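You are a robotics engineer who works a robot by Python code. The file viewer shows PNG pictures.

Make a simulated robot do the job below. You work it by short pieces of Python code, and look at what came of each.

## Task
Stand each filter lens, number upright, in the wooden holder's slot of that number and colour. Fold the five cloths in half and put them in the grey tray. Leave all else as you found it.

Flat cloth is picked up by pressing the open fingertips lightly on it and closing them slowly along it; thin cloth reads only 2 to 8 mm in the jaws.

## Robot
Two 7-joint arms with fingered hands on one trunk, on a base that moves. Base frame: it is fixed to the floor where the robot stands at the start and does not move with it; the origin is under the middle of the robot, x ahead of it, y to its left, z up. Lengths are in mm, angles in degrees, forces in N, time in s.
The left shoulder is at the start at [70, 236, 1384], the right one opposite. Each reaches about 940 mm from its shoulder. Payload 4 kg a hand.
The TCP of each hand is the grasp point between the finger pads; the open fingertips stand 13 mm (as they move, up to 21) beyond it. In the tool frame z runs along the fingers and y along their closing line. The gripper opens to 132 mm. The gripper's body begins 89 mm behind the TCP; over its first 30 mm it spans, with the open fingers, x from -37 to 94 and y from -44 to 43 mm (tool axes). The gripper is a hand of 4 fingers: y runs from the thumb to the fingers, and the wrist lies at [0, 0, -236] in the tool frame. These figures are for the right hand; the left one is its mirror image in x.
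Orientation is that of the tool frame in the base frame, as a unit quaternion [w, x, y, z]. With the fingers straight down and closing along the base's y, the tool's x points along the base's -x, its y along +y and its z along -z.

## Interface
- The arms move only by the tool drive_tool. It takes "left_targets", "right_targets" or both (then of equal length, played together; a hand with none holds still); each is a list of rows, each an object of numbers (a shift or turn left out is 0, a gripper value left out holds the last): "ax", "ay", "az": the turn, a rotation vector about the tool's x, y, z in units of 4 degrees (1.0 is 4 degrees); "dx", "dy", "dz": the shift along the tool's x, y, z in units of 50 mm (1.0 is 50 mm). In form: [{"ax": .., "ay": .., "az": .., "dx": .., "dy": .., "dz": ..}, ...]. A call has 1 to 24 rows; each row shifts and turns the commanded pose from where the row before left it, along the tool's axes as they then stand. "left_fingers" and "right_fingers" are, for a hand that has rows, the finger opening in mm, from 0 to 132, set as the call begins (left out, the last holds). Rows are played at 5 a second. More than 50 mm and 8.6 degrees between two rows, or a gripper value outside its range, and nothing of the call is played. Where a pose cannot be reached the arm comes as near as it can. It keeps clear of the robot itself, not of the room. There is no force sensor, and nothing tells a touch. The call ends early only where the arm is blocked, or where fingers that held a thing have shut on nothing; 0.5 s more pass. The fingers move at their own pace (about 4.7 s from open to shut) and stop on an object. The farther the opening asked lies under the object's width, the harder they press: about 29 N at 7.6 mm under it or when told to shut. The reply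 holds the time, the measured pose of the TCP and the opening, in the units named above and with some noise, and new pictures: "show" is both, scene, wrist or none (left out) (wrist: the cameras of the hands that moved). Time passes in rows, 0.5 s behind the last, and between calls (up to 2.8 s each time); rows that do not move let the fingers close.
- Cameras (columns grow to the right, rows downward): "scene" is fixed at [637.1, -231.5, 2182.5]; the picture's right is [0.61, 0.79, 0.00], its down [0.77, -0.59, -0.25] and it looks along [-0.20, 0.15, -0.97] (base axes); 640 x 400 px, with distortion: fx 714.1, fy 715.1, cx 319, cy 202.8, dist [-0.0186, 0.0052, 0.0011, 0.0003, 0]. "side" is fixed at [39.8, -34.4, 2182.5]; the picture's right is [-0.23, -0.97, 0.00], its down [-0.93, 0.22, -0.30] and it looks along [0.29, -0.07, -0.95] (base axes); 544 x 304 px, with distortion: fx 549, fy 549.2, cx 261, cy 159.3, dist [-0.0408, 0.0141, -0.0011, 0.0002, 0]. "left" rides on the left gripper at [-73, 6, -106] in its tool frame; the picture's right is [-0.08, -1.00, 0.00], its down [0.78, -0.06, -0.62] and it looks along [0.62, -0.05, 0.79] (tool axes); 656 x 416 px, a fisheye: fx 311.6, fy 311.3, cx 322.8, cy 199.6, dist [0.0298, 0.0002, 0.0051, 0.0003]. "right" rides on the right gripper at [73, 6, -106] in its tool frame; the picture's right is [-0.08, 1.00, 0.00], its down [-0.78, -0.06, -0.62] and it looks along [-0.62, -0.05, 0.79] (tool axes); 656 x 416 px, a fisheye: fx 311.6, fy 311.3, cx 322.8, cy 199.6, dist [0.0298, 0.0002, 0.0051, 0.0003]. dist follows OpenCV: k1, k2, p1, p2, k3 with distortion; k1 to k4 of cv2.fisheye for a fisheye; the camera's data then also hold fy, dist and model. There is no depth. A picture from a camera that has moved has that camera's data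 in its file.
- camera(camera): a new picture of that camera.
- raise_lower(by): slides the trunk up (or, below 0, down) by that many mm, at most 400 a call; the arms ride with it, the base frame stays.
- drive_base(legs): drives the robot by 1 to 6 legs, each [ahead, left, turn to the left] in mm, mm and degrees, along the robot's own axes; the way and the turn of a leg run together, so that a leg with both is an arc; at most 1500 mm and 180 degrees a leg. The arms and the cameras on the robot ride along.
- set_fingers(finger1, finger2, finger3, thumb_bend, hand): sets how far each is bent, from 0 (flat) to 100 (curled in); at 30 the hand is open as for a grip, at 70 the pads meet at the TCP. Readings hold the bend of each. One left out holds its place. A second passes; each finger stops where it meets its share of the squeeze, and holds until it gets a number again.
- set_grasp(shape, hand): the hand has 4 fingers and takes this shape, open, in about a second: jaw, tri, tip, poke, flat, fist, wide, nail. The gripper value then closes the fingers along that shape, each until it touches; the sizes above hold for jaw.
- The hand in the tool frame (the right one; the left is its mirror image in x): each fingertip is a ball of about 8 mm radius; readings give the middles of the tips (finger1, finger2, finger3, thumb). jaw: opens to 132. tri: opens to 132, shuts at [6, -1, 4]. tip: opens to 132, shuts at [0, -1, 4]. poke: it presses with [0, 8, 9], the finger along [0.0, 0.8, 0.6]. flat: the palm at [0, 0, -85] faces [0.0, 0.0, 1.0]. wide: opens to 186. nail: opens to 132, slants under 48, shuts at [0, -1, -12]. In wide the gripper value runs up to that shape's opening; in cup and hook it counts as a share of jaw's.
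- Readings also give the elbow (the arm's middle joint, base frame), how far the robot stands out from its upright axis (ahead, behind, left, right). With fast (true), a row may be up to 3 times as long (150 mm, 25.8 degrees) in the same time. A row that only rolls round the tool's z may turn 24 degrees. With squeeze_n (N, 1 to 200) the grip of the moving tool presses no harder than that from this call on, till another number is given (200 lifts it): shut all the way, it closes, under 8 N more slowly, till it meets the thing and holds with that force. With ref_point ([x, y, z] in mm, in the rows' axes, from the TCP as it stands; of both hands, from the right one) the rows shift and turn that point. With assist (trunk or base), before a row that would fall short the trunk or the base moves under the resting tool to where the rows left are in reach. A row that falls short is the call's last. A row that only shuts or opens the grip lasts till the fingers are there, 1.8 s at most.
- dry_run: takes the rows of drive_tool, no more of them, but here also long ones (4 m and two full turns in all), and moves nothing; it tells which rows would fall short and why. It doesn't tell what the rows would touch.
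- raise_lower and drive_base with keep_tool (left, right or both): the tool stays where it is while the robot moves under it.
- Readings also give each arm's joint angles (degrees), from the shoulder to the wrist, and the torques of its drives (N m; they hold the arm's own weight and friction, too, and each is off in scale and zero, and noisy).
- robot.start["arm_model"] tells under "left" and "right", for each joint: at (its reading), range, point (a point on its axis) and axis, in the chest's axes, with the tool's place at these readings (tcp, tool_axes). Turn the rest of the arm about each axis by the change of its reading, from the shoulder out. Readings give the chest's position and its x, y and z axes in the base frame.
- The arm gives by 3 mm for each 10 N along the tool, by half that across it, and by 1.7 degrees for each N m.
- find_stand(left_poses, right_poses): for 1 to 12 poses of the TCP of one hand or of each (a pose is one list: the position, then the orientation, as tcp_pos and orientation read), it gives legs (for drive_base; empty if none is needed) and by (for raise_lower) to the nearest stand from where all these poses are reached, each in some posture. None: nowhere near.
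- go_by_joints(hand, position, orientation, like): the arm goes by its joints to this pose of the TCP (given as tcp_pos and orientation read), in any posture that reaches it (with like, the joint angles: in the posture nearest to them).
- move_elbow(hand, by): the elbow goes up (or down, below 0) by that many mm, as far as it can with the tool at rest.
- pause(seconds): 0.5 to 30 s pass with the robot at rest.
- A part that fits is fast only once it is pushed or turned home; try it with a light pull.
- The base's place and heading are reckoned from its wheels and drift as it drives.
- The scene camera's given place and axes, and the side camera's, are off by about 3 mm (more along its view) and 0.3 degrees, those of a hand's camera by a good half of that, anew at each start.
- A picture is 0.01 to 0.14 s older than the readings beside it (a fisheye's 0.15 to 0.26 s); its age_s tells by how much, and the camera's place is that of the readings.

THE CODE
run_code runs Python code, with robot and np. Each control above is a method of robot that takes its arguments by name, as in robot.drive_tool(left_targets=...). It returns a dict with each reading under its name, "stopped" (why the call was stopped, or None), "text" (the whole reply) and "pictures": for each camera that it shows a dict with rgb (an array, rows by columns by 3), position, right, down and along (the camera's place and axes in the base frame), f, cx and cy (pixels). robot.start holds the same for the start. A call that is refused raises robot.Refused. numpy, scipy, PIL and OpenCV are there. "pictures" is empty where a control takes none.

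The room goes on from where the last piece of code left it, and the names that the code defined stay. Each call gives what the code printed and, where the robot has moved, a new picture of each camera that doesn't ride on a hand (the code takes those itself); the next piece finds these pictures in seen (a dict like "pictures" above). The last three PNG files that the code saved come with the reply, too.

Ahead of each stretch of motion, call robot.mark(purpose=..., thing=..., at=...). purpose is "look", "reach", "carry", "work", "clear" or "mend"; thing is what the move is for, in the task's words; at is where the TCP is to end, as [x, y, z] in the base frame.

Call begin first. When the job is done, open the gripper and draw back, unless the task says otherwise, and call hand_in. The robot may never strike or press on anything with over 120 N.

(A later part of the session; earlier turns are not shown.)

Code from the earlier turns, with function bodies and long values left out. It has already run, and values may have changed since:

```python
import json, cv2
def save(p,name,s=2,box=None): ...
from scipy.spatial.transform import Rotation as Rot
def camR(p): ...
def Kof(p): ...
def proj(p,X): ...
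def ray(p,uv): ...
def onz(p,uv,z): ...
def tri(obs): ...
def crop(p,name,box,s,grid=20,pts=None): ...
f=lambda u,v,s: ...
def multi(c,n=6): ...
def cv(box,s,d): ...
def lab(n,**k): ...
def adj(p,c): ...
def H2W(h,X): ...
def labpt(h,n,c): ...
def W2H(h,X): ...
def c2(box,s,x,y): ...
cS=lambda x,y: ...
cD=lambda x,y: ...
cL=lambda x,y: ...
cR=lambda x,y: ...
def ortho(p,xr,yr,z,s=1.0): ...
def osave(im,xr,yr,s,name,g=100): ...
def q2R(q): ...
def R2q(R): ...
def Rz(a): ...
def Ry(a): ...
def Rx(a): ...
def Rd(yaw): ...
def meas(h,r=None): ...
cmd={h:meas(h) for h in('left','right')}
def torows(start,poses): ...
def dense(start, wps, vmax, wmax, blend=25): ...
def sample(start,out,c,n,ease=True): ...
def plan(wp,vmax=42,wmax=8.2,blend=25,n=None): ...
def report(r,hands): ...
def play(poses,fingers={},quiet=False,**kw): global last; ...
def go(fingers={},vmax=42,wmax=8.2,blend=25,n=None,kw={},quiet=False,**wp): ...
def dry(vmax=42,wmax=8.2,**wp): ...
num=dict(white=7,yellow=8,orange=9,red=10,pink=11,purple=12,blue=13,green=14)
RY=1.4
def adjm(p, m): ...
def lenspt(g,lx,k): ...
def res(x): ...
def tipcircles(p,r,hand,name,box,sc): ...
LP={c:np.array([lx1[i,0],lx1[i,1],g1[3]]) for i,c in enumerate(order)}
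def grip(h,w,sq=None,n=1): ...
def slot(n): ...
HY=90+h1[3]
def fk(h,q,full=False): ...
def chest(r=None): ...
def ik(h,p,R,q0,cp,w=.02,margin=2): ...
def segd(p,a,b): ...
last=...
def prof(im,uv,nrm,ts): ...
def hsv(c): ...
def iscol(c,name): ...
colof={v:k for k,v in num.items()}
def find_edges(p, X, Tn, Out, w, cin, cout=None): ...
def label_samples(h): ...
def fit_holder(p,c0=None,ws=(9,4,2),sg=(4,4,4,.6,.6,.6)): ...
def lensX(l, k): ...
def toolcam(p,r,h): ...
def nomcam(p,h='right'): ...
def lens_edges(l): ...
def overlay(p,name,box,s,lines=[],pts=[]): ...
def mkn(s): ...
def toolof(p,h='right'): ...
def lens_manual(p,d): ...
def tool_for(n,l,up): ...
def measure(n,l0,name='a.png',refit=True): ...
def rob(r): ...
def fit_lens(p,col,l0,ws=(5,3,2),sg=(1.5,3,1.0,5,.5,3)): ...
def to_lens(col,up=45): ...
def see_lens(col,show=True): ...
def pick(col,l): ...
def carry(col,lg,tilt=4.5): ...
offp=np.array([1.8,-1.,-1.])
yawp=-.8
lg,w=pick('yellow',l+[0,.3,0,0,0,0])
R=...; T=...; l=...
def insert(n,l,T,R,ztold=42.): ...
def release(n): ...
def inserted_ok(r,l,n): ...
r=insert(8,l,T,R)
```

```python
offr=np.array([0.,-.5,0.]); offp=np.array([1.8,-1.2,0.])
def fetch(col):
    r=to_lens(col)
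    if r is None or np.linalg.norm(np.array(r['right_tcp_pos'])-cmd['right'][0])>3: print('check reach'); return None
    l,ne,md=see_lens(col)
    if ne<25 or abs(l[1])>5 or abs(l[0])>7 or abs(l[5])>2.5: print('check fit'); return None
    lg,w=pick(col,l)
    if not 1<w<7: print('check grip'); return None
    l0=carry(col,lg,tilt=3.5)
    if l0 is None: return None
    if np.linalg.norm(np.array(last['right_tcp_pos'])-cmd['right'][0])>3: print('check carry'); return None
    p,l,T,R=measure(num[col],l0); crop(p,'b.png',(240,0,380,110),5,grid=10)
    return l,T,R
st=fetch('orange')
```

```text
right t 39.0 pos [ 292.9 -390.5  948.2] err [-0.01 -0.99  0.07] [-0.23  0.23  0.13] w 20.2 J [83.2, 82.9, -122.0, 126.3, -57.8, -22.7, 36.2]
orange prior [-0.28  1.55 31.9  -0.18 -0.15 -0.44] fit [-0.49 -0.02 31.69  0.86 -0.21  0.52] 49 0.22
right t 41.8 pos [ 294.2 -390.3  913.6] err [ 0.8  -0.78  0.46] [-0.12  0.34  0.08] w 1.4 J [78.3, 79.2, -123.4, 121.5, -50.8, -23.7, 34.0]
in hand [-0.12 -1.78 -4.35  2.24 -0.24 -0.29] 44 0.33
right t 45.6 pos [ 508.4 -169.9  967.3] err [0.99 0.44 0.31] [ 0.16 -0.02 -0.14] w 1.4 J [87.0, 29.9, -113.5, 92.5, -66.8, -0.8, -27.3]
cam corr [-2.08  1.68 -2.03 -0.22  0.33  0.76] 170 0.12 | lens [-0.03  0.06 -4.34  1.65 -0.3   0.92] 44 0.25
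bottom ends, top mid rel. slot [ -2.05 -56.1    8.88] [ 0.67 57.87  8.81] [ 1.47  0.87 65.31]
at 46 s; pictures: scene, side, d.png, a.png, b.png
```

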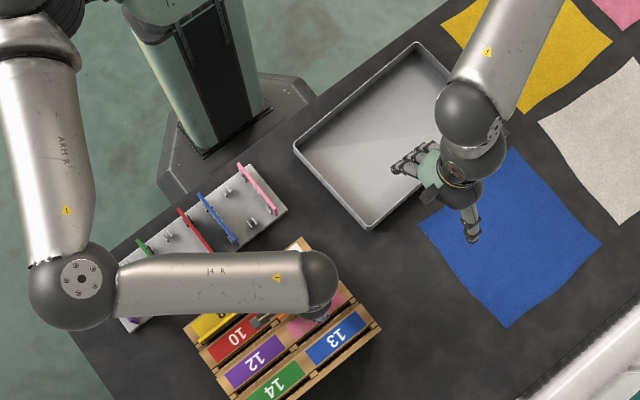

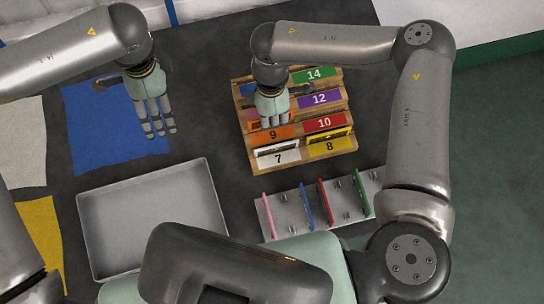

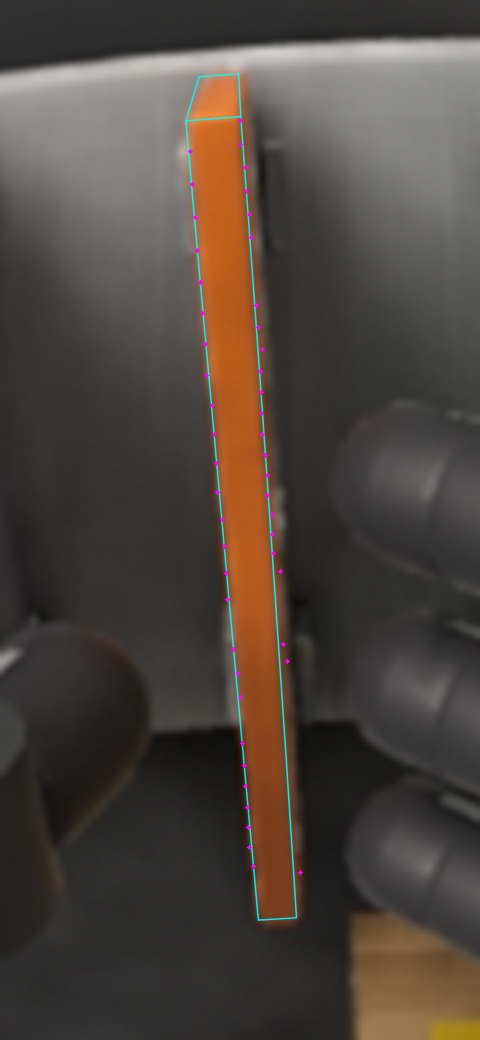

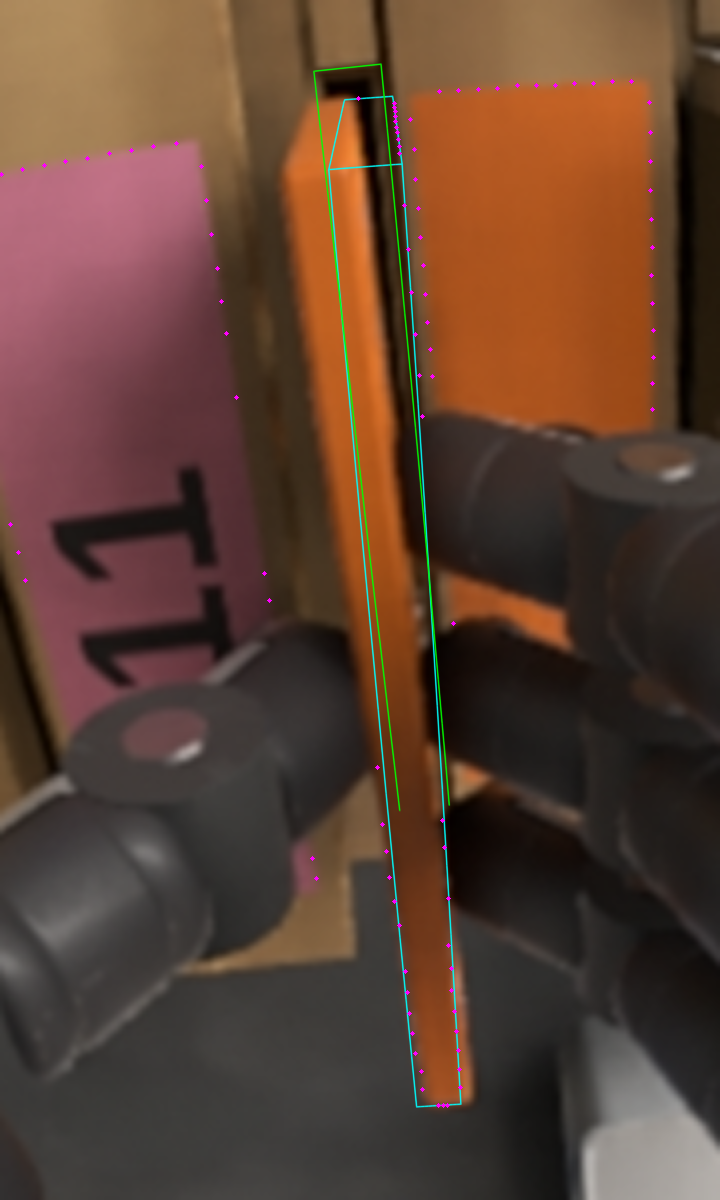

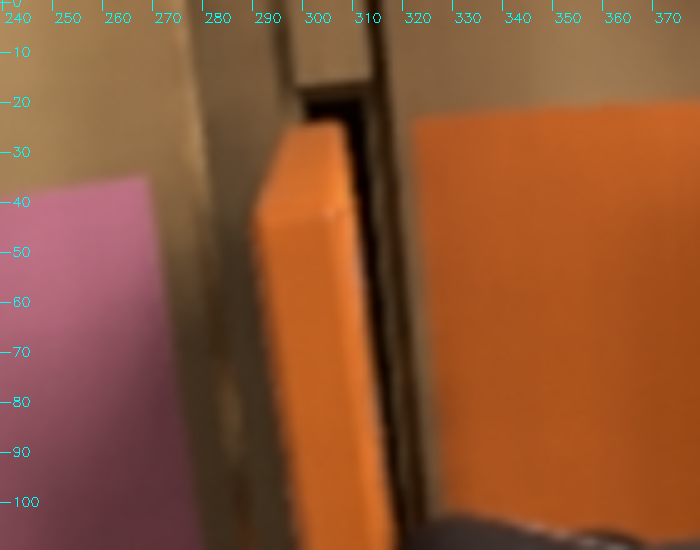

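```python
p=multi('right',4)
lm,er=lens_manual(p,{**cv((240,0),5,{(1,-1,1):(289,127),(1,1,1):(343,123),(1,-1,0):(253,217),(1,1,0):(338,209)}),**cv((220,0),4,{(-1,-1,0):(426,1106),(-1,1,0):(473,1102)})});print('manual',lm,er)
_fit1=fit_lens
def lens_score(p,col,l,m):
    q=nomcam(p); E=np.concatenate(lens_edges(l)[:2]+[lens_edges(l)[k] for k in(2,3,4,5)]); uv=proj(q,E)*4+1.5
    top=np.zeros(m.shape,np.uint8); cv2.fillConvexPoly(top,cv2.convexHull(np.round(uv).astype(np.int32)),1)
    ring=cv2.dilate(top,np.ones((13,13),np.uint8))-top
    return m[top>0].mean()-.6*m[ring>0].mean()
def fit_lens_ms(p,col,l0):
    m=iscol(p['rgb'].reshape(-1,3),col).reshape(p['rgb'].shape[:2]).astype(np.float32); m=cv2.resize(m[:320,:400],None,fx=4,fy=4)
    best=max(((lens_score(p,col,l,m),tuple(l)) for l in(np.r_[l0[0],y,l0[2],rx,l0[4],rz] for y in np.arange(-2.5,2.1,.75) for rx in(0,2,4,6) for rz in np.arange(-2.4,2.5,.8))))
    l=np.array(best[1]); return _fit1(p,col,l,ws=(2.5,2,1.5))
print(fit_lens_ms(p,'orange',np.array([0,0,-4.3,3,0,0]))[::2])
p,l,T,R=measure(9,lm)
```

```text
manual [ 0.07 -1.13 -4.41  2.06 -0.25 -1.76] 0.6017447221715315
(array([ 0.15, -1.08, -4.7 ,  2.82, -0.1 , -1.34]), np.float64(0.3163529895050037))
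cam corr [-2.1   1.66 -2.04 -0.21  0.33  0.76] 172 0.12 | lens [ 0.26 -1.09 -4.65  2.86 -0.24 -1.27] 83 0.33
bottom ends, top mid rel. slot [  2.48 -56.43   9.04] [ 0.83 57.55  9.07] [ 2.62  0.56 65.55]
at 46 s; pictures: a.png
```

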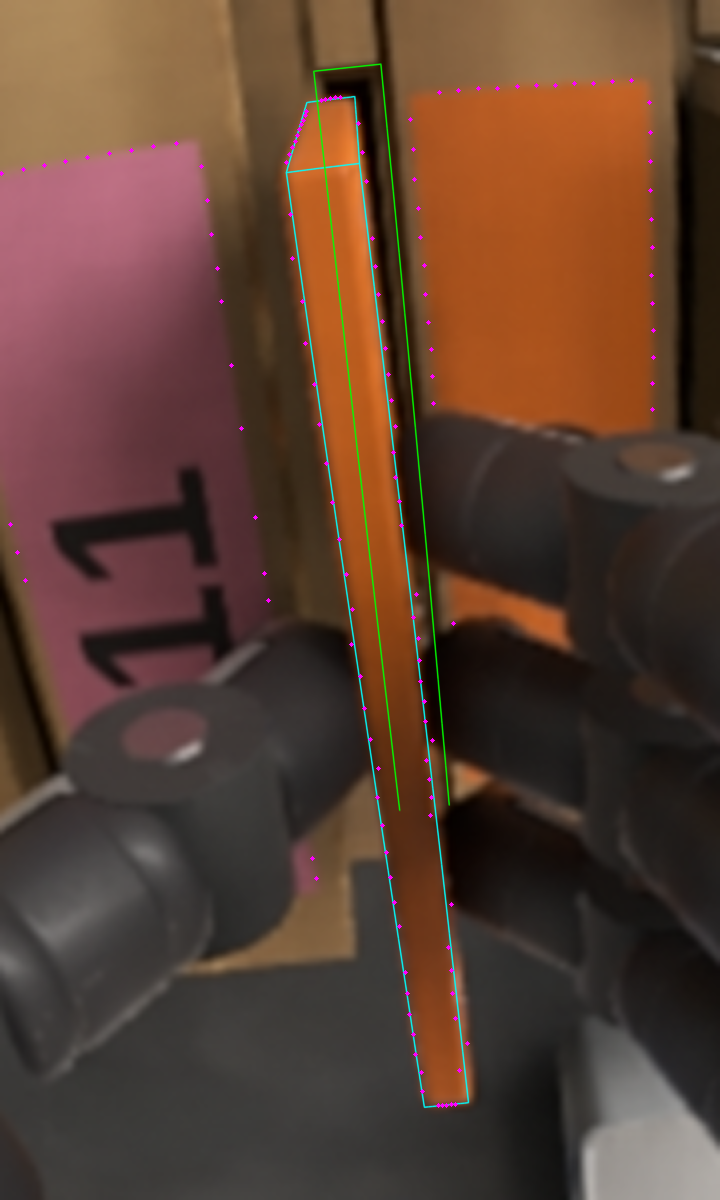

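```python
def fetch(col):
    r=to_lens(col)
    if r is None or np.linalg.norm(np.array(r['right_tcp_pos'])-cmd['right'][0])>3: print('check reach'); return None
    l,ne,md=see_lens(col,show=False)
    if ne<25 or abs(l[1])>5 or abs(l[0])>7 or abs(l[5])>2.5: print('check fit'); return None
    lg,w=pick(col,l+[0,.3,0,0,0,-.3])
    if not .8<w<7: print('check grip'); return None
    l0=carry(col,lg,tilt=3.2)
    if l0 is None: return None
    if np.linalg.norm(np.array(last['right_tcp_pos'])-cmd['right'][0])>3: print('check carry'); return None
    l1=fit_lens_ms(multi('right',3),col,l0)[0]
    p,l,T,R=measure(num[col],l1); crop(p,'b.png',(240,0,380,110),5,grid=10)
    return l,T,R
def put(n,l,T,R):
    r=insert(n,l,T,R)
    if inserted_ok(r,l,n): release(n); return True
    return False
if put(9,(l+lm)/2,T,R): st=fetch('red')
```

```text
shift [ -2.51  -0.67 -21.12] [-0.   -1.38 -1.07]
right t 46.9 pos [ 505.8 -170.8  946.1] err [0.9  0.21 0.24] [ 0.05 -0.01  0.13] w 1.1 J [84.7, 30.0, -114.2, 92.4, -64.4, -4.1, -26.6]
cam corr [-2.34  2.16 -2.01 -0.17  0.27  0.75] 184 0.15 | lens [-0.59 -1.22 -3.55  2.5   0.4  -2.11] 73 0.27
bottom ends, top mid rel. slot [  0.75 -56.45 -12.56] [ -0.72  57.53 -13.96] [-0.14  1.22 43.24]
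ok True
right t 48.2 pos [ 506.  -171.1  946.3] err [ 1.1  -0.09  0.44] [ 0.05 -0.17  0.13] w 14.8 J [84.8, 30.0, -114.2, 92.4, -64.4, -4.1, -26.7]
right t 51.6 pos [ 290.6 -251.5  948.2] err [ 0.74 -0.5   0.07] [ 0.12 -0.11  0.02] w 19.8 J [74.7, 58.4, -114.5, 133.2, -66.0, -31.3, 68.9]
red prior [ 0.18  1.03 31.9   0.11  0.11 -0.51] fit [-1.29 -0.46 32.22  0.09 -0.01  0.51] 79 0.16
right t 54.1 pos [ 291.9 -251.   912.7] err [0.75 0.14 0.09] [ 0.12 -0.11  0.23] w 2.2 J [70.9, 56.7, -116.6, 127.8, -59.8, -33.7, 63.4]
in hand [-0.79 -0.97 -2.95  1.49 -0.47  1.03] 79 0.3
right t 57.8 pos [ 510.4 -303.8  968.5] err [ 0.78 -0.45  0.1 ] [-0.34 -0.12 -0.07] w 2.2 J [87.7, 45.7, -114.9, 92.5, -66.1, -1.3, -44.4]
cam corr [-1.67  1.78 -2.13 -0.07  0.38  0.74] 264 0.22 | lens [-2.33 -0.45 -2.32  4.21 -0.16  1.68] 57 0.32
bottom ends, top mid rel. slot [  1.93 -55.99   8.47] [ 3.38 57.99  7.07] [ 1.86  1.7  64.26]
at 58 s; pictures: scene, side, e.png, a.png, b.png
```

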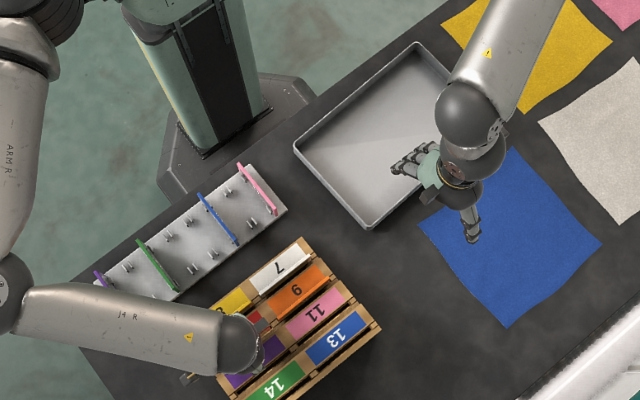

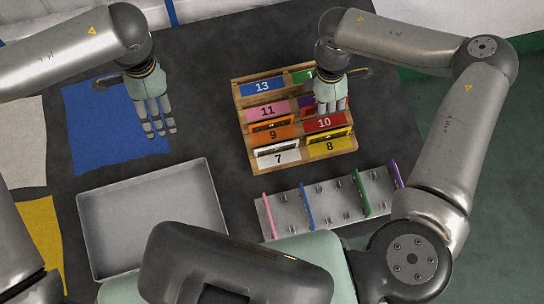

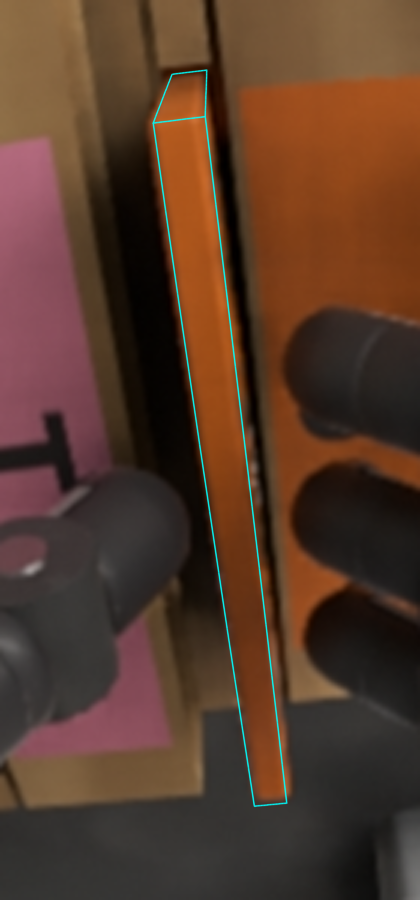

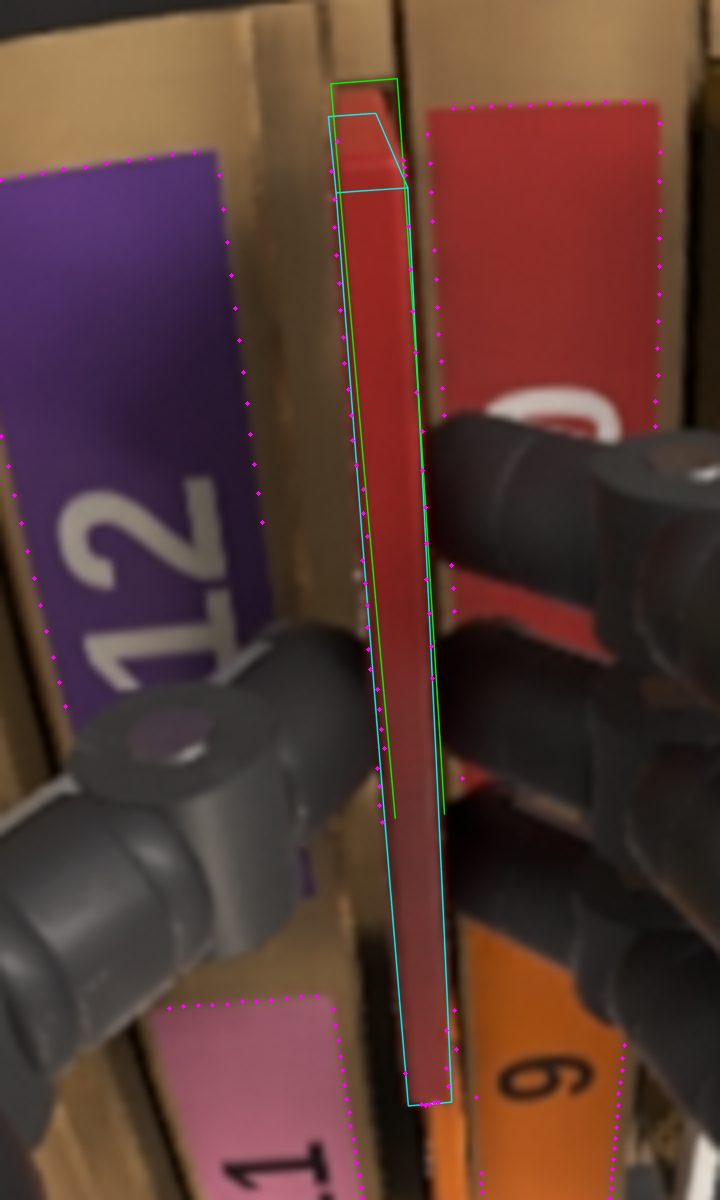

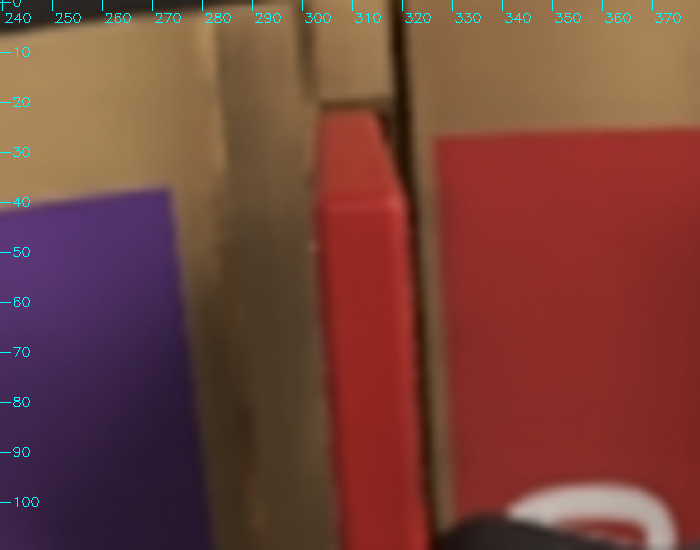

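```python
def manual(n,bn,bp,tn,tp,fn,fp):
    p=multi('right',4)
    lm,er=lens_manual(p,{**cv((240,0),5,{(1,-1,1):bn,(1,1,1):bp,(1,-1,0):tn,(1,1,0):tp}),**cv((220,0),4,{(-1,-1,0):fn,(-1,1,0):fp})});print('manual',lm,er)
    p,l,T,R=measure(n,lm); d=np.abs(l-lm)
    if d[:3].max()>1.5 or d[3:].max()>1.5: print('auto and manual differ'); l=lm
    return (l+lm)/2,T,R
l,T,R=manual(10,(319,112),(374,108),(318,203),(405,199),(408,1104),(455,1101))
if put(10,l,T,R): st=fetch('pink')
```

```text
manual [ 0.64 -0.14 -5.05  3.24  0.44  1.54] 0.6220514086406297
cam corr [-1.77  1.8  -2.11 -0.07  0.36  0.73] 261 0.21 | lens [ 0.46 -0.3  -5.06  3.4   0.41  1.59] 67 0.26
bottom ends, top mid rel. slot [  1.27 -59.29  11.84] [ 2.52 54.67  9.29] [ 1.88 -1.05 67.05]
shift [ -1.82   1.22 -22.54] [ 1.3  -0.04  0.61]
right t 59.7 pos [ 508.4 -302.3  946.4] err [ 0.6  -0.17  0.54] [-0.08 -0.15 -0.15] w 2.2 J [85.0, 45.7, -115.0, 90.7, -62.9, -1.4, -46.8]
cam corr [-2.1   1.94 -2.05 -0.01  0.23  0.74] 265 0.21 | lens [ 0.99 -0.54 -4.93  2.15  0.19  1.46] 52 0.42
bottom ends, top mid rel. slot [ -0.84 -56.2  -12.09] [ -0.81  57.8  -10.86] [ 0.22  0.19 45.01]
ok True
right t 61.2 pos [ 508.2 -302.   946.3] err [0.4  0.13 0.44] [ 0.08 -0.15 -0.15] w 13.3 J [84.9, 45.7, -115.0, 90.7, -62.8, -1.4, -46.8]
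right t 64.7 pos [ 286.2 -113.4  948. ] err [-0.01 -0.28 -0.13] [-0.12  0.11  0.02] w 19.1 J [80.5, 24.4, -120.1, 129.1, -67.9, -27.9, 100.6]
pink prior [-0.58  0.51 31.9  -0.04 -0.07 -0.46] fit [-2.18 -0.14 31.07 -0.61  0.36  0.52] 84 0.24
right t 67.8 pos [ 288.5 -112.7  913.4] err [ 0.11  0.22 -0.35] [-0.11 -0.    0.24] w 2.9 J [76.3, 24.6, -121.8, 123.7, -64.2, -30.9, 94.7]
in hand [-0.28 -0.2  -4.78  1.11  0.7   0.67] 85 0.36
right t 71.4 pos [ 564.3 -170.   990.5] err [ 0.85 -0.47 -0.17] [-0.29 -0.04  0.05] w 1.8 J [95.2, 23.0, -124.1, 83.0, -59.7, 11.3, -30.1]
cam corr [-1.62  1.96  1.72  0.    0.67  0.58] 142 0.12 | lens [ 0.06  0.35 -4.85  4.43  0.84  0.86] 72 0.34
bottom ends, top mid rel. slot [  1.3  -56.71  12.99] [ 2.11 57.29 12.43] [ 1.13  0.58 69.21]
at 71 s; pictures: scene, side, e.png, a.png, b.png
```

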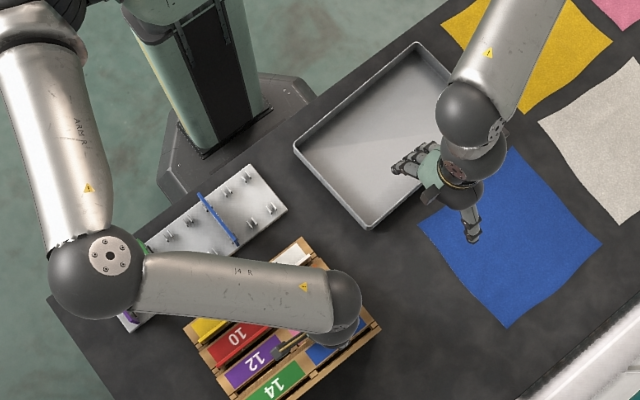

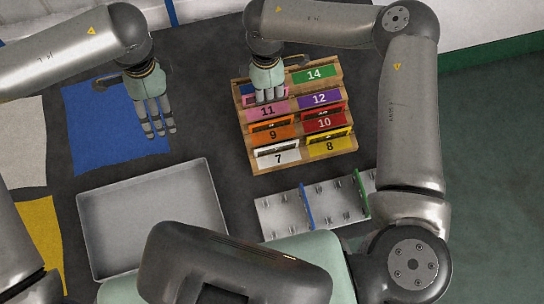

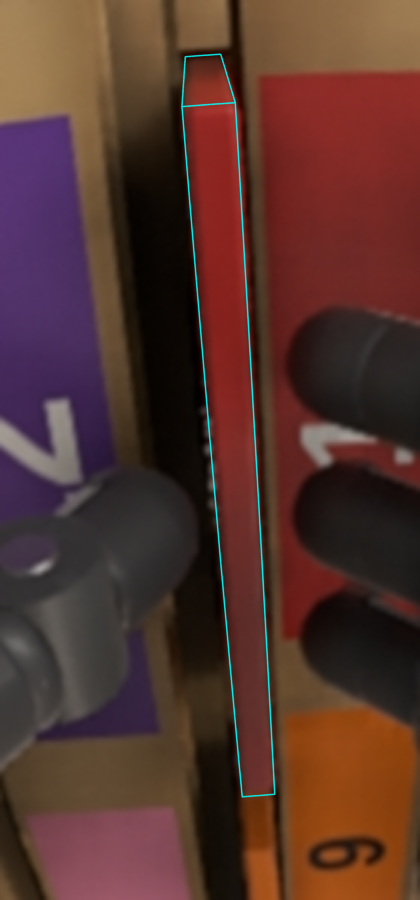

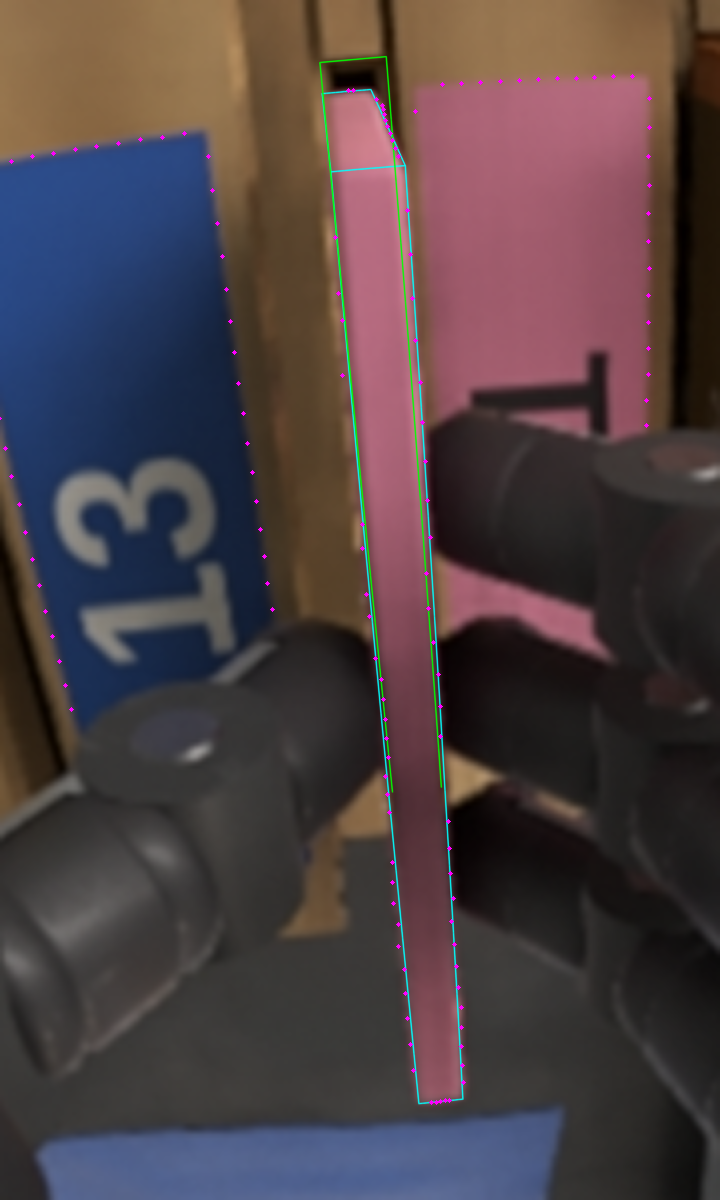

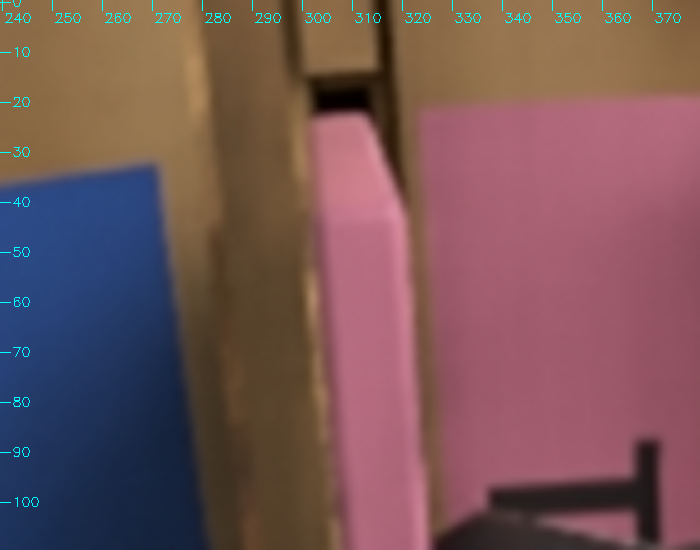

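```python
offp=np.array([0.3,-1.5,0.])
l,T,R=st; l=l+[0,0,0,-.5,0,0]
if put(11,l,T,R): st=fetch('purple')
```

```text
shift [ -1.13  -0.57 -20.7 ] [0.29 0.1  0.4 ]
right t 72.6 pos [ 563.  -170.5  970.2] err [ 0.67 -0.4   0.23] [-0.49 -0.22  0.05] w 1.8 J [93.0, 22.4, -124.7, 81.3, -58.2, 10.2, -31.2]
cam corr [-2.66  1.47 -2.59 -0.01  0.25  0.76] 144 0.19 | lens [ 1.74  0.34 -6.28  4.55  0.93  0.69] 66 0.36
bottom ends, top mid rel. slot [  1.07 -59.69 -10.37] [  0.25  54.3  -11.27] [-0.52 -2.26 45.67]
ok True
right t 73.9 pos [ 562.6 -170.1  970.1] err [ 0.27 -0.    0.13] [-0.25  0.18  0.05] w 12.6 J [92.8, 22.4, -124.6, 80.9, -58.2, 10.8, -31.5]
right t 78.0 pos [ 295.4 -435.3  948.5] err [1.65 0.34 0.37] [-0.    0.23  0.13] w 18.4 J [88.8, 88.5, -125.9, 121.8, -57.3, -18.6, 26.8]
purple prior [ 0.97 -0.07 32.18  0.06 -0.16 -0.35] fit [-1.87 -0.89 33.17  1.06 -0.57  0.69] 82 0.21
right t 81.3 pos [ 296.  -436.3  912.3] err [ 0.37 -0.1   0.64] [-0.34 -0.12 -0.05] w 0.0 J [77.0, 84.6, -121.1, 117.3, -49.7, -20.1, 25.2]
in hand [-0.55 -1.38 -4.17  1.85 -0.71  0.15] 79 0.26
check grip
at 81 s; pictures: scene, side, a.png, e.png
```

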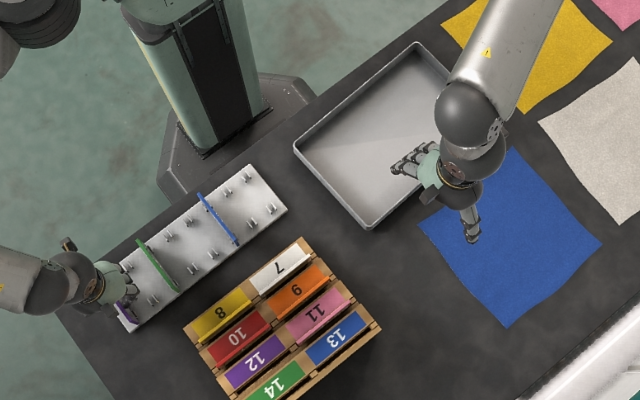

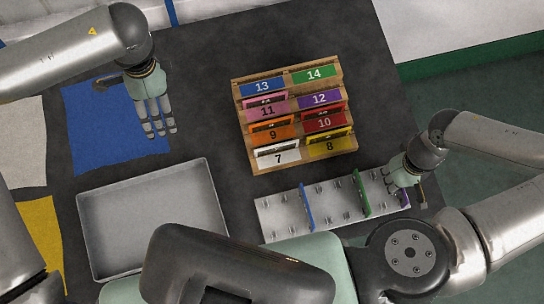

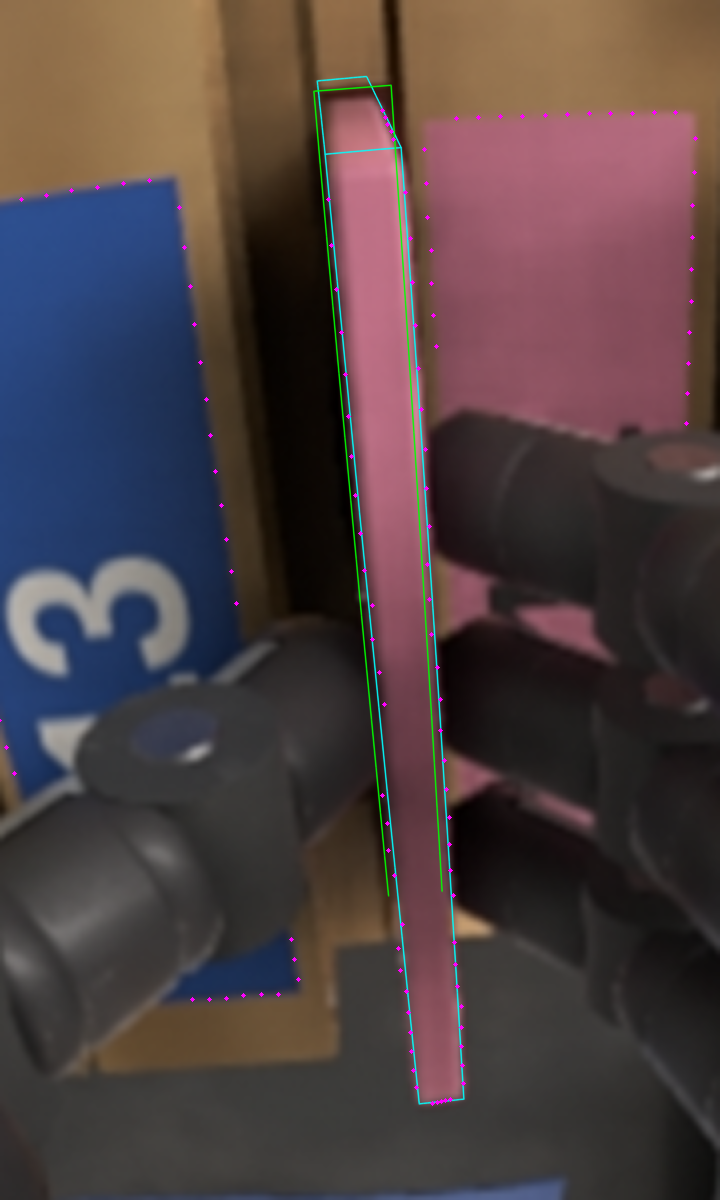

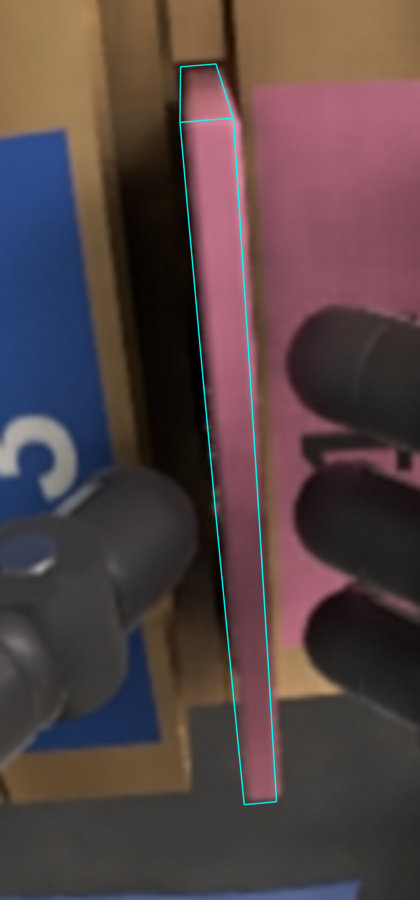

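```python
p=multi('right',4); crop(p,'a.png',(160,0,500,300),3); print(last['right_fingertips'],last['right_bend'])
```

```text
[[22.9, 8.4, 6.2], [-0.1, 8.4, 4.7], [-22.7, 7.9, 6.2], [-0.2, -10.9, 3.4]] [70.0, 70.0, 70.0, 70.0]
at 81 s; pictures: a.png
```

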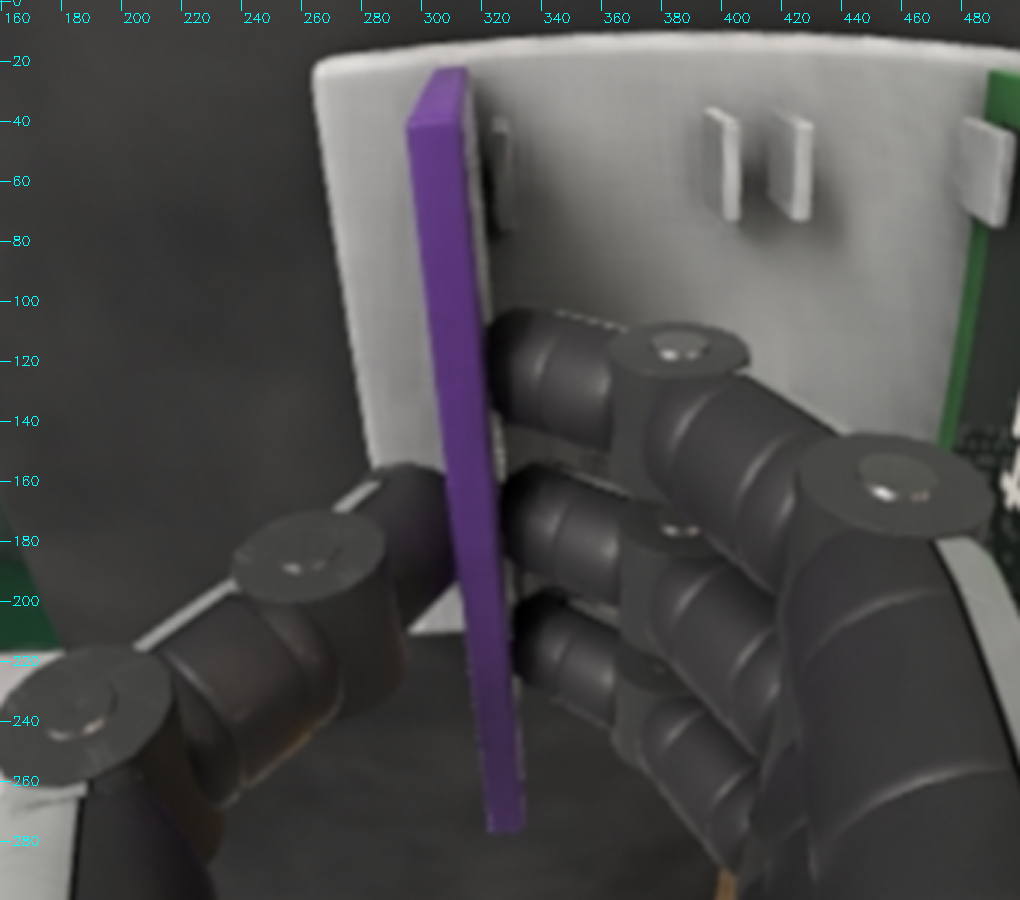

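```python
def carry_measure(col,lg):
    l0=carry(col,lg,tilt=3.2)
    if l0 is None: return None
    if np.linalg.norm(np.array(last['right_tcp_pos'])-cmd['right'][0])>3: print('check carry',last['text']); return None
    l1=fit_lens_ms(multi('right',3),col,l0)[0]
    p,l,T,R=measure(num[col],l1); crop(p,'b.png',(240,0,380,110),5,grid=10)
    return l,T,R
st=carry_measure('purple',np.array([-0.55,-1.38,-4.17,1.85,-0.4,0.15]))
```

```text
right t 85.1 pos [ 565.  -302.5  991.7] err [0.93 0.04 0.42] [-0.09 -0.12 -0.09] w 0.0 J [90.8, 39.3, -116.0, 80.9, -67.5, 6.0, -47.9]
cam corr [-2.98  1.87 -2.3  -0.06  0.06  0.68] 235 0.19 | lens [ 0.09 -0.55 -4.14  2.18 -0.38 -1.05] 38 0.21
bottom ends, top mid rel. slot [  0.4  -57.03   8.92] [-1.71 56.95  8.62] [ 0.31  0.13 65.26]
at 85 s; pictures: scene, side, a.png, b.png
```

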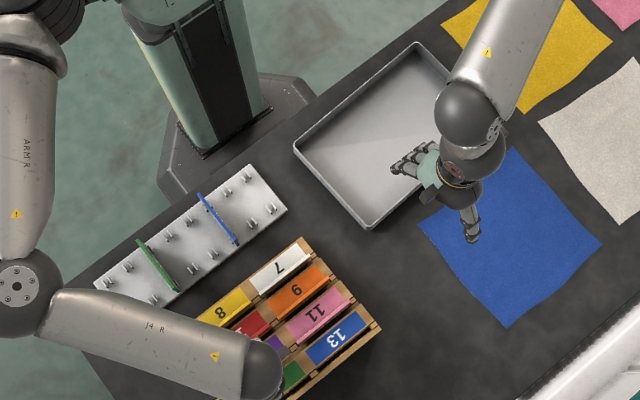

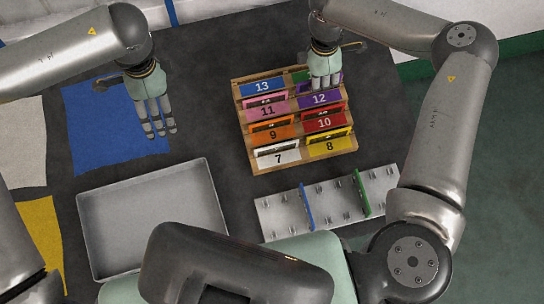

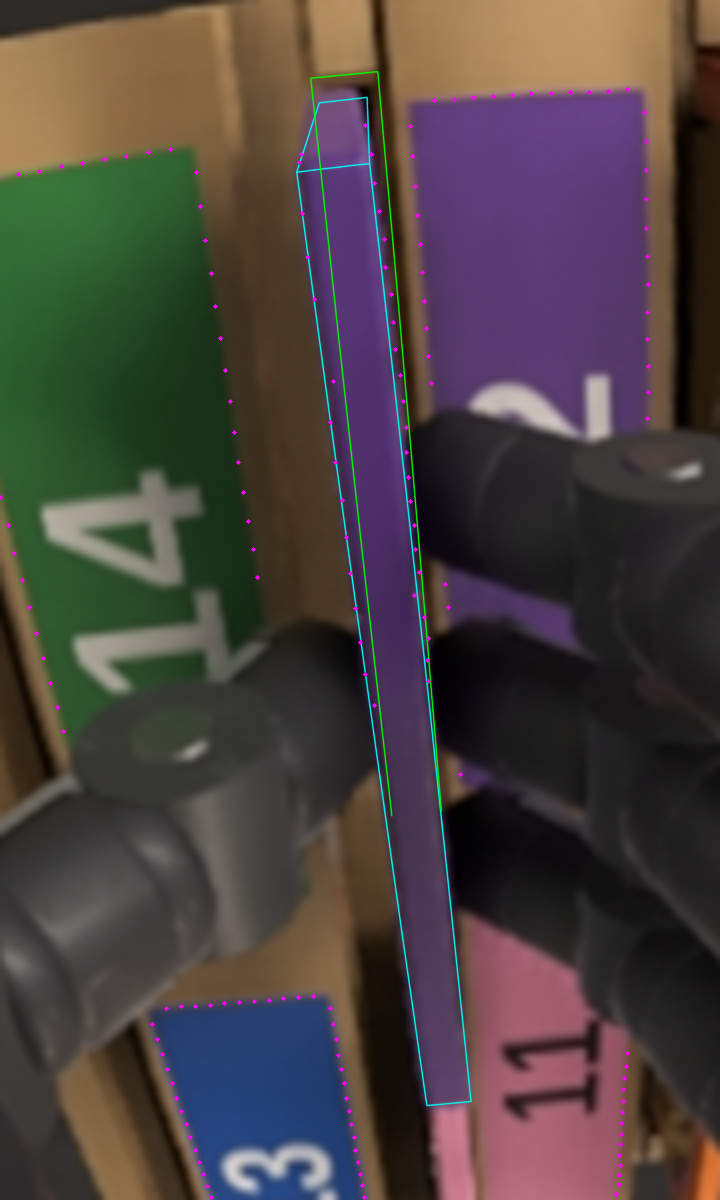

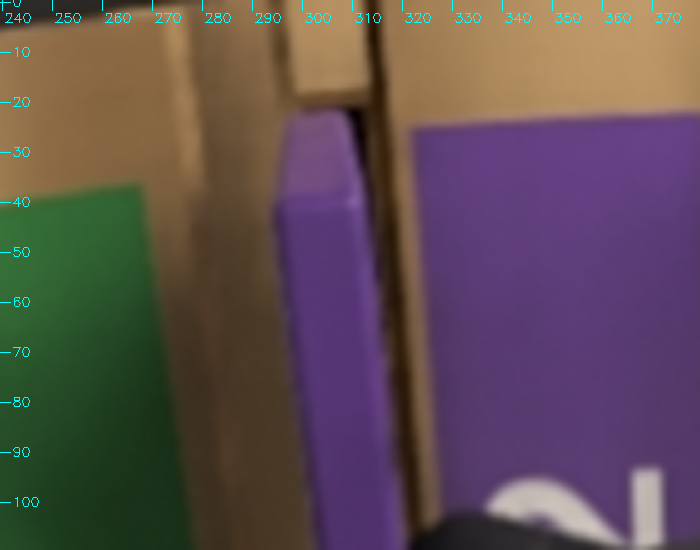

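```python
def fetch(col):
    r=to_lens(col)
    if r is None or np.linalg.norm(np.array(r['right_tcp_pos'])-cmd['right'][0])>3: print('check reach'); return None
    l,ne,md=see_lens(col,show=False)
    if ne<25 or abs(l[1])>5 or abs(l[0])>7 or abs(l[5])>2.5: print('check fit'); return None
    lg,w=pick(col,l+[0,.3,0,0,0,-.3])
    if w>7 or abs(lg[1])>3: print('check grip'); return None
    return carry_measure(col,lg)
offr=np.array([1.,-.5,0.])
l,T,R=manual(12,(290,113),(345,109),(274,205),(360,198),(425,1106),(471,1102))
if put(12,l,T,R): st=fetch('blue')
```

```text
manual [ 0.96 -0.42 -5.69  3.23  0.4  -0.9 ] 0.7344077240977072
cam corr [-3.04  1.88 -2.28 -0.06  0.05  0.68] 238 0.2 | lens [ 0.5  -0.21 -6.61  3.65  0.48 -0.9 ] 35 0.28
bottom ends, top mid rel. slot [  1.52 -58.25  12.3 ] [-0.33 55.72 10.25] [ 0.08 -0.25 67.76]
shift [ -0.19   0.6  -21.31] [ 0.98  0.32 -0.94]
right t 86.4 pos [ 564.3 -301.7  970.5] err [0.42 0.24 0.53] [ 0.05 -0.11  0.09] w 0.0 J [88.3, 38.9, -115.9, 78.7, -65.2, 6.3, -48.7]
cam corr [-1.94  2.01 -1.98  0.01  0.2   0.72] 243 0.22 | lens [ 0.61 -0.21 -7.41  4.6   0.66 -0.25] 30 0.36
bottom ends, top mid rel. slot [  0.75 -56.78  -8.89] [ 1.65 57.22 -8.84] [ 0.22  0.21 47.63]
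ok True
right t 87.8 pos [ 565.1 -301.7  970.4] err [1.22 0.24 0.43] [ 0.05 -0.11  0.09] w 14.0 J [88.2, 38.9, -115.9, 78.6, -65.2, 6.4, -48.7]
right t 91.0 pos [ 289.9 -205.8  947.7] err [ 0.3  -0.92 -0.43] [-0.12  0.23 -0.1 ] w 20.5 J [74.3, 47.7, -113.8, 132.7, -69.9, -31.5, 80.8]
blue prior [ 0.64  1.21 31.48 -0.12 -0.18 -0.58] fit [-1.3  -0.14 32.59  1.    0.23  0.58] 88 0.28
right t 93.6 pos [ 291.5 -205.2  912.5] err [ 0.6  -0.51  0.27] [-0.12  0.23  0.18] w 1.8 J [70.5, 46.7, -115.9, 127.0, -63.9, -34.3, 74.5]
in hand [-1.81 -2.26 -2.3   2.58 -0.58 -0.18] 78 0.3
right t 97.3 pos [ 618.9 -169.3 1017.7] err [0.75 1.27 0.43] [-0.07 -0.28  0.08] w 1.8 J [95.1, 17.1, -122.2, 68.1, -65.1, 17.3, -37.3]
cam corr [-2.08  2.74 -3.62 -0.31  0.4   0.65] 126 0.1 | lens [ 0.12 -1.21 -4.59  2.82 -0.58 -0.89] 69 0.21
bottom ends, top mid rel. slot [  1.28 -56.97   9.7 ] [ 0.04 57.02  9.03] [ 1.17  0.36 65.86]
at 97 s; pictures: scene, side, e.png, a.png, b.png
```

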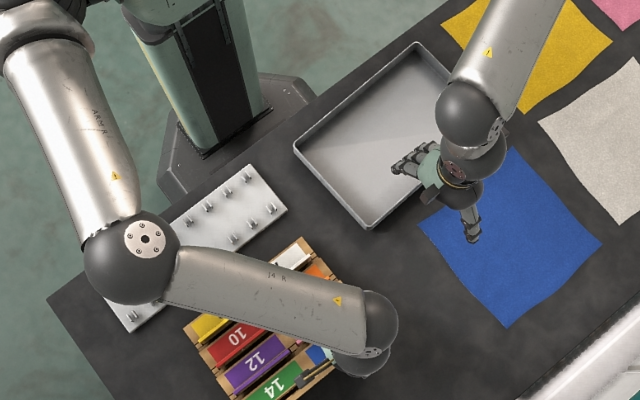

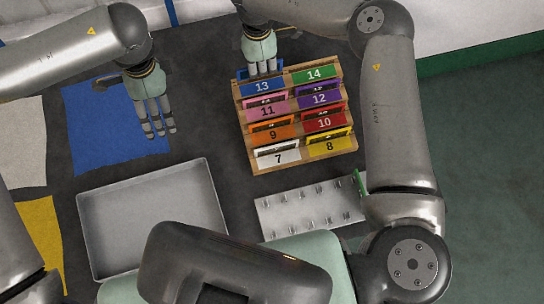

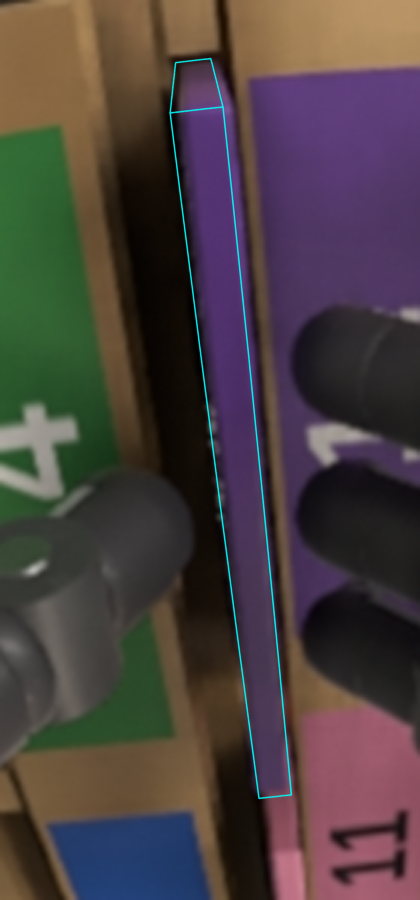

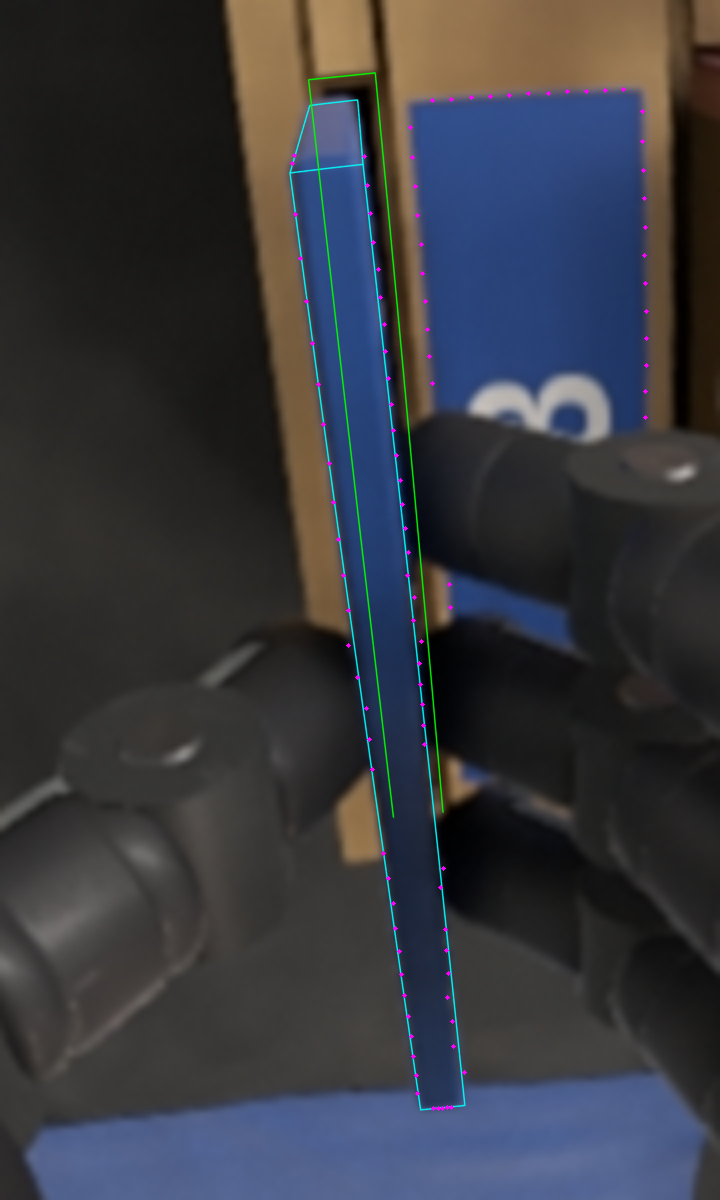

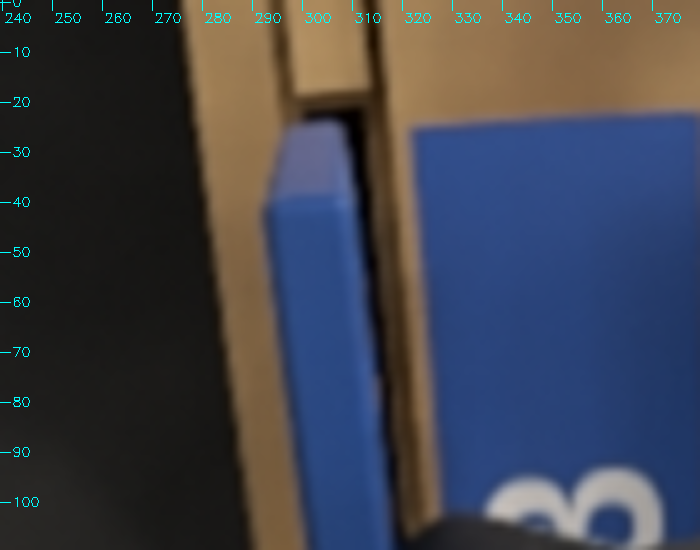

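```python
def put(n,l,T,R,zt=42.):
    r=insert(n,l,T,R,zt)
    if inserted_ok(r,l,n): release(n); return True
    return False
l,T,R=manual(13,(287,123),(342,119),(262,204),(346,196),(421,1109),(465,1105))
if put(13,l,T,R,38.): st=fetch('green')
```

```text
manual [ 0.88 -1.22 -5.04  2.8  -0.66 -1.01] 0.7695049174482733
cam corr [-2.04  2.77 -3.73 -0.31  0.42  0.67] 125 0.11 | lens [ 0.33 -1.18 -4.93  2.87 -0.43 -0.86] 66 0.22
bottom ends, top mid rel. slot [  1.28 -57.31  10.08] [ 0.05 56.68  9.1 ] [ 1.15  0.18 66.09]
shift [ -1.12   0.13 -27.19] [ 0.39 -0.51 -0.69]
right t 99.2 pos [ 617.3 -170.2  990.3] err [0.27 0.23 0.23] [-0.06  0.15  0.27] w 1.8 J [92.2, 16.9, -122.6, 66.4, -62.9, 16.0, -37.4]
cam corr [-2.41  3.55 -3.07 -0.25  0.28  0.68] 108 0.14 | lens [ 0.46 -1.17 -5.11  2.82 -0.37 -0.86] 71 0.2
bottom ends, top mid rel. slot [ -0.79 -56.86 -16.79] [ -1.15  57.14 -17.07] [-0.67  0.28 39.57]
ok True
right t 100.5 pos [ 617.3 -170.3  990.6] err [0.27 0.13 0.53] [-0.06  0.15  0.27] w 14.4 J [92.2, 16.9, -122.6, 66.4, -62.9, 16.0, -37.4]
right t 104.4 pos [ 293.9 -342.8  948.5] err [1.03 0.5  0.37] [-0.12  0.34  0.25] w 19.8 J [82.7, 75.0, -122.6, 129.6, -58.9, -25.6, 46.8]
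green prior [ 1.29 -0.14 32.06 -0.05 -0.36 -0.19] fit [-1.3  -0.53 31.36  0.95 -0.09  0.97] 89 0.23
right t 106.9 pos [ 295.4 -344.4  913.5] err [ 1.22 -0.89  0.03] [ 0.   -0.    0.12] w 1.4 J [77.5, 72.4, -123.5, 124.8, -52.0, -27.5, 43.7]
in hand [-0.12 -1.48 -2.1   2.18 -0.4  -0.19] 81 0.37
right t 111.3 pos [ 620.6 -301.  1017.7] err [0.38 0.21 0.25] [-0.16 -0.04 -0.07] w 1.1 J [94.5, 30.8, -120.6, 66.8, -67.8, 15.6, -52.4]
cam corr [-1.85  1.96 -2.29 -0.04  0.09  0.63] 154 0.16 | lens [-2.24 -0.67 -1.35  5.74  0.04  0.13] 67 0.29
bottom ends, top mid rel. slot [  2.75 -54.43   8.59] [ 3.87 59.55  7.35] [ 0.83  3.2  64.41]
at 111 s; pictures: scene, side, e.png, a.png, b.png
```

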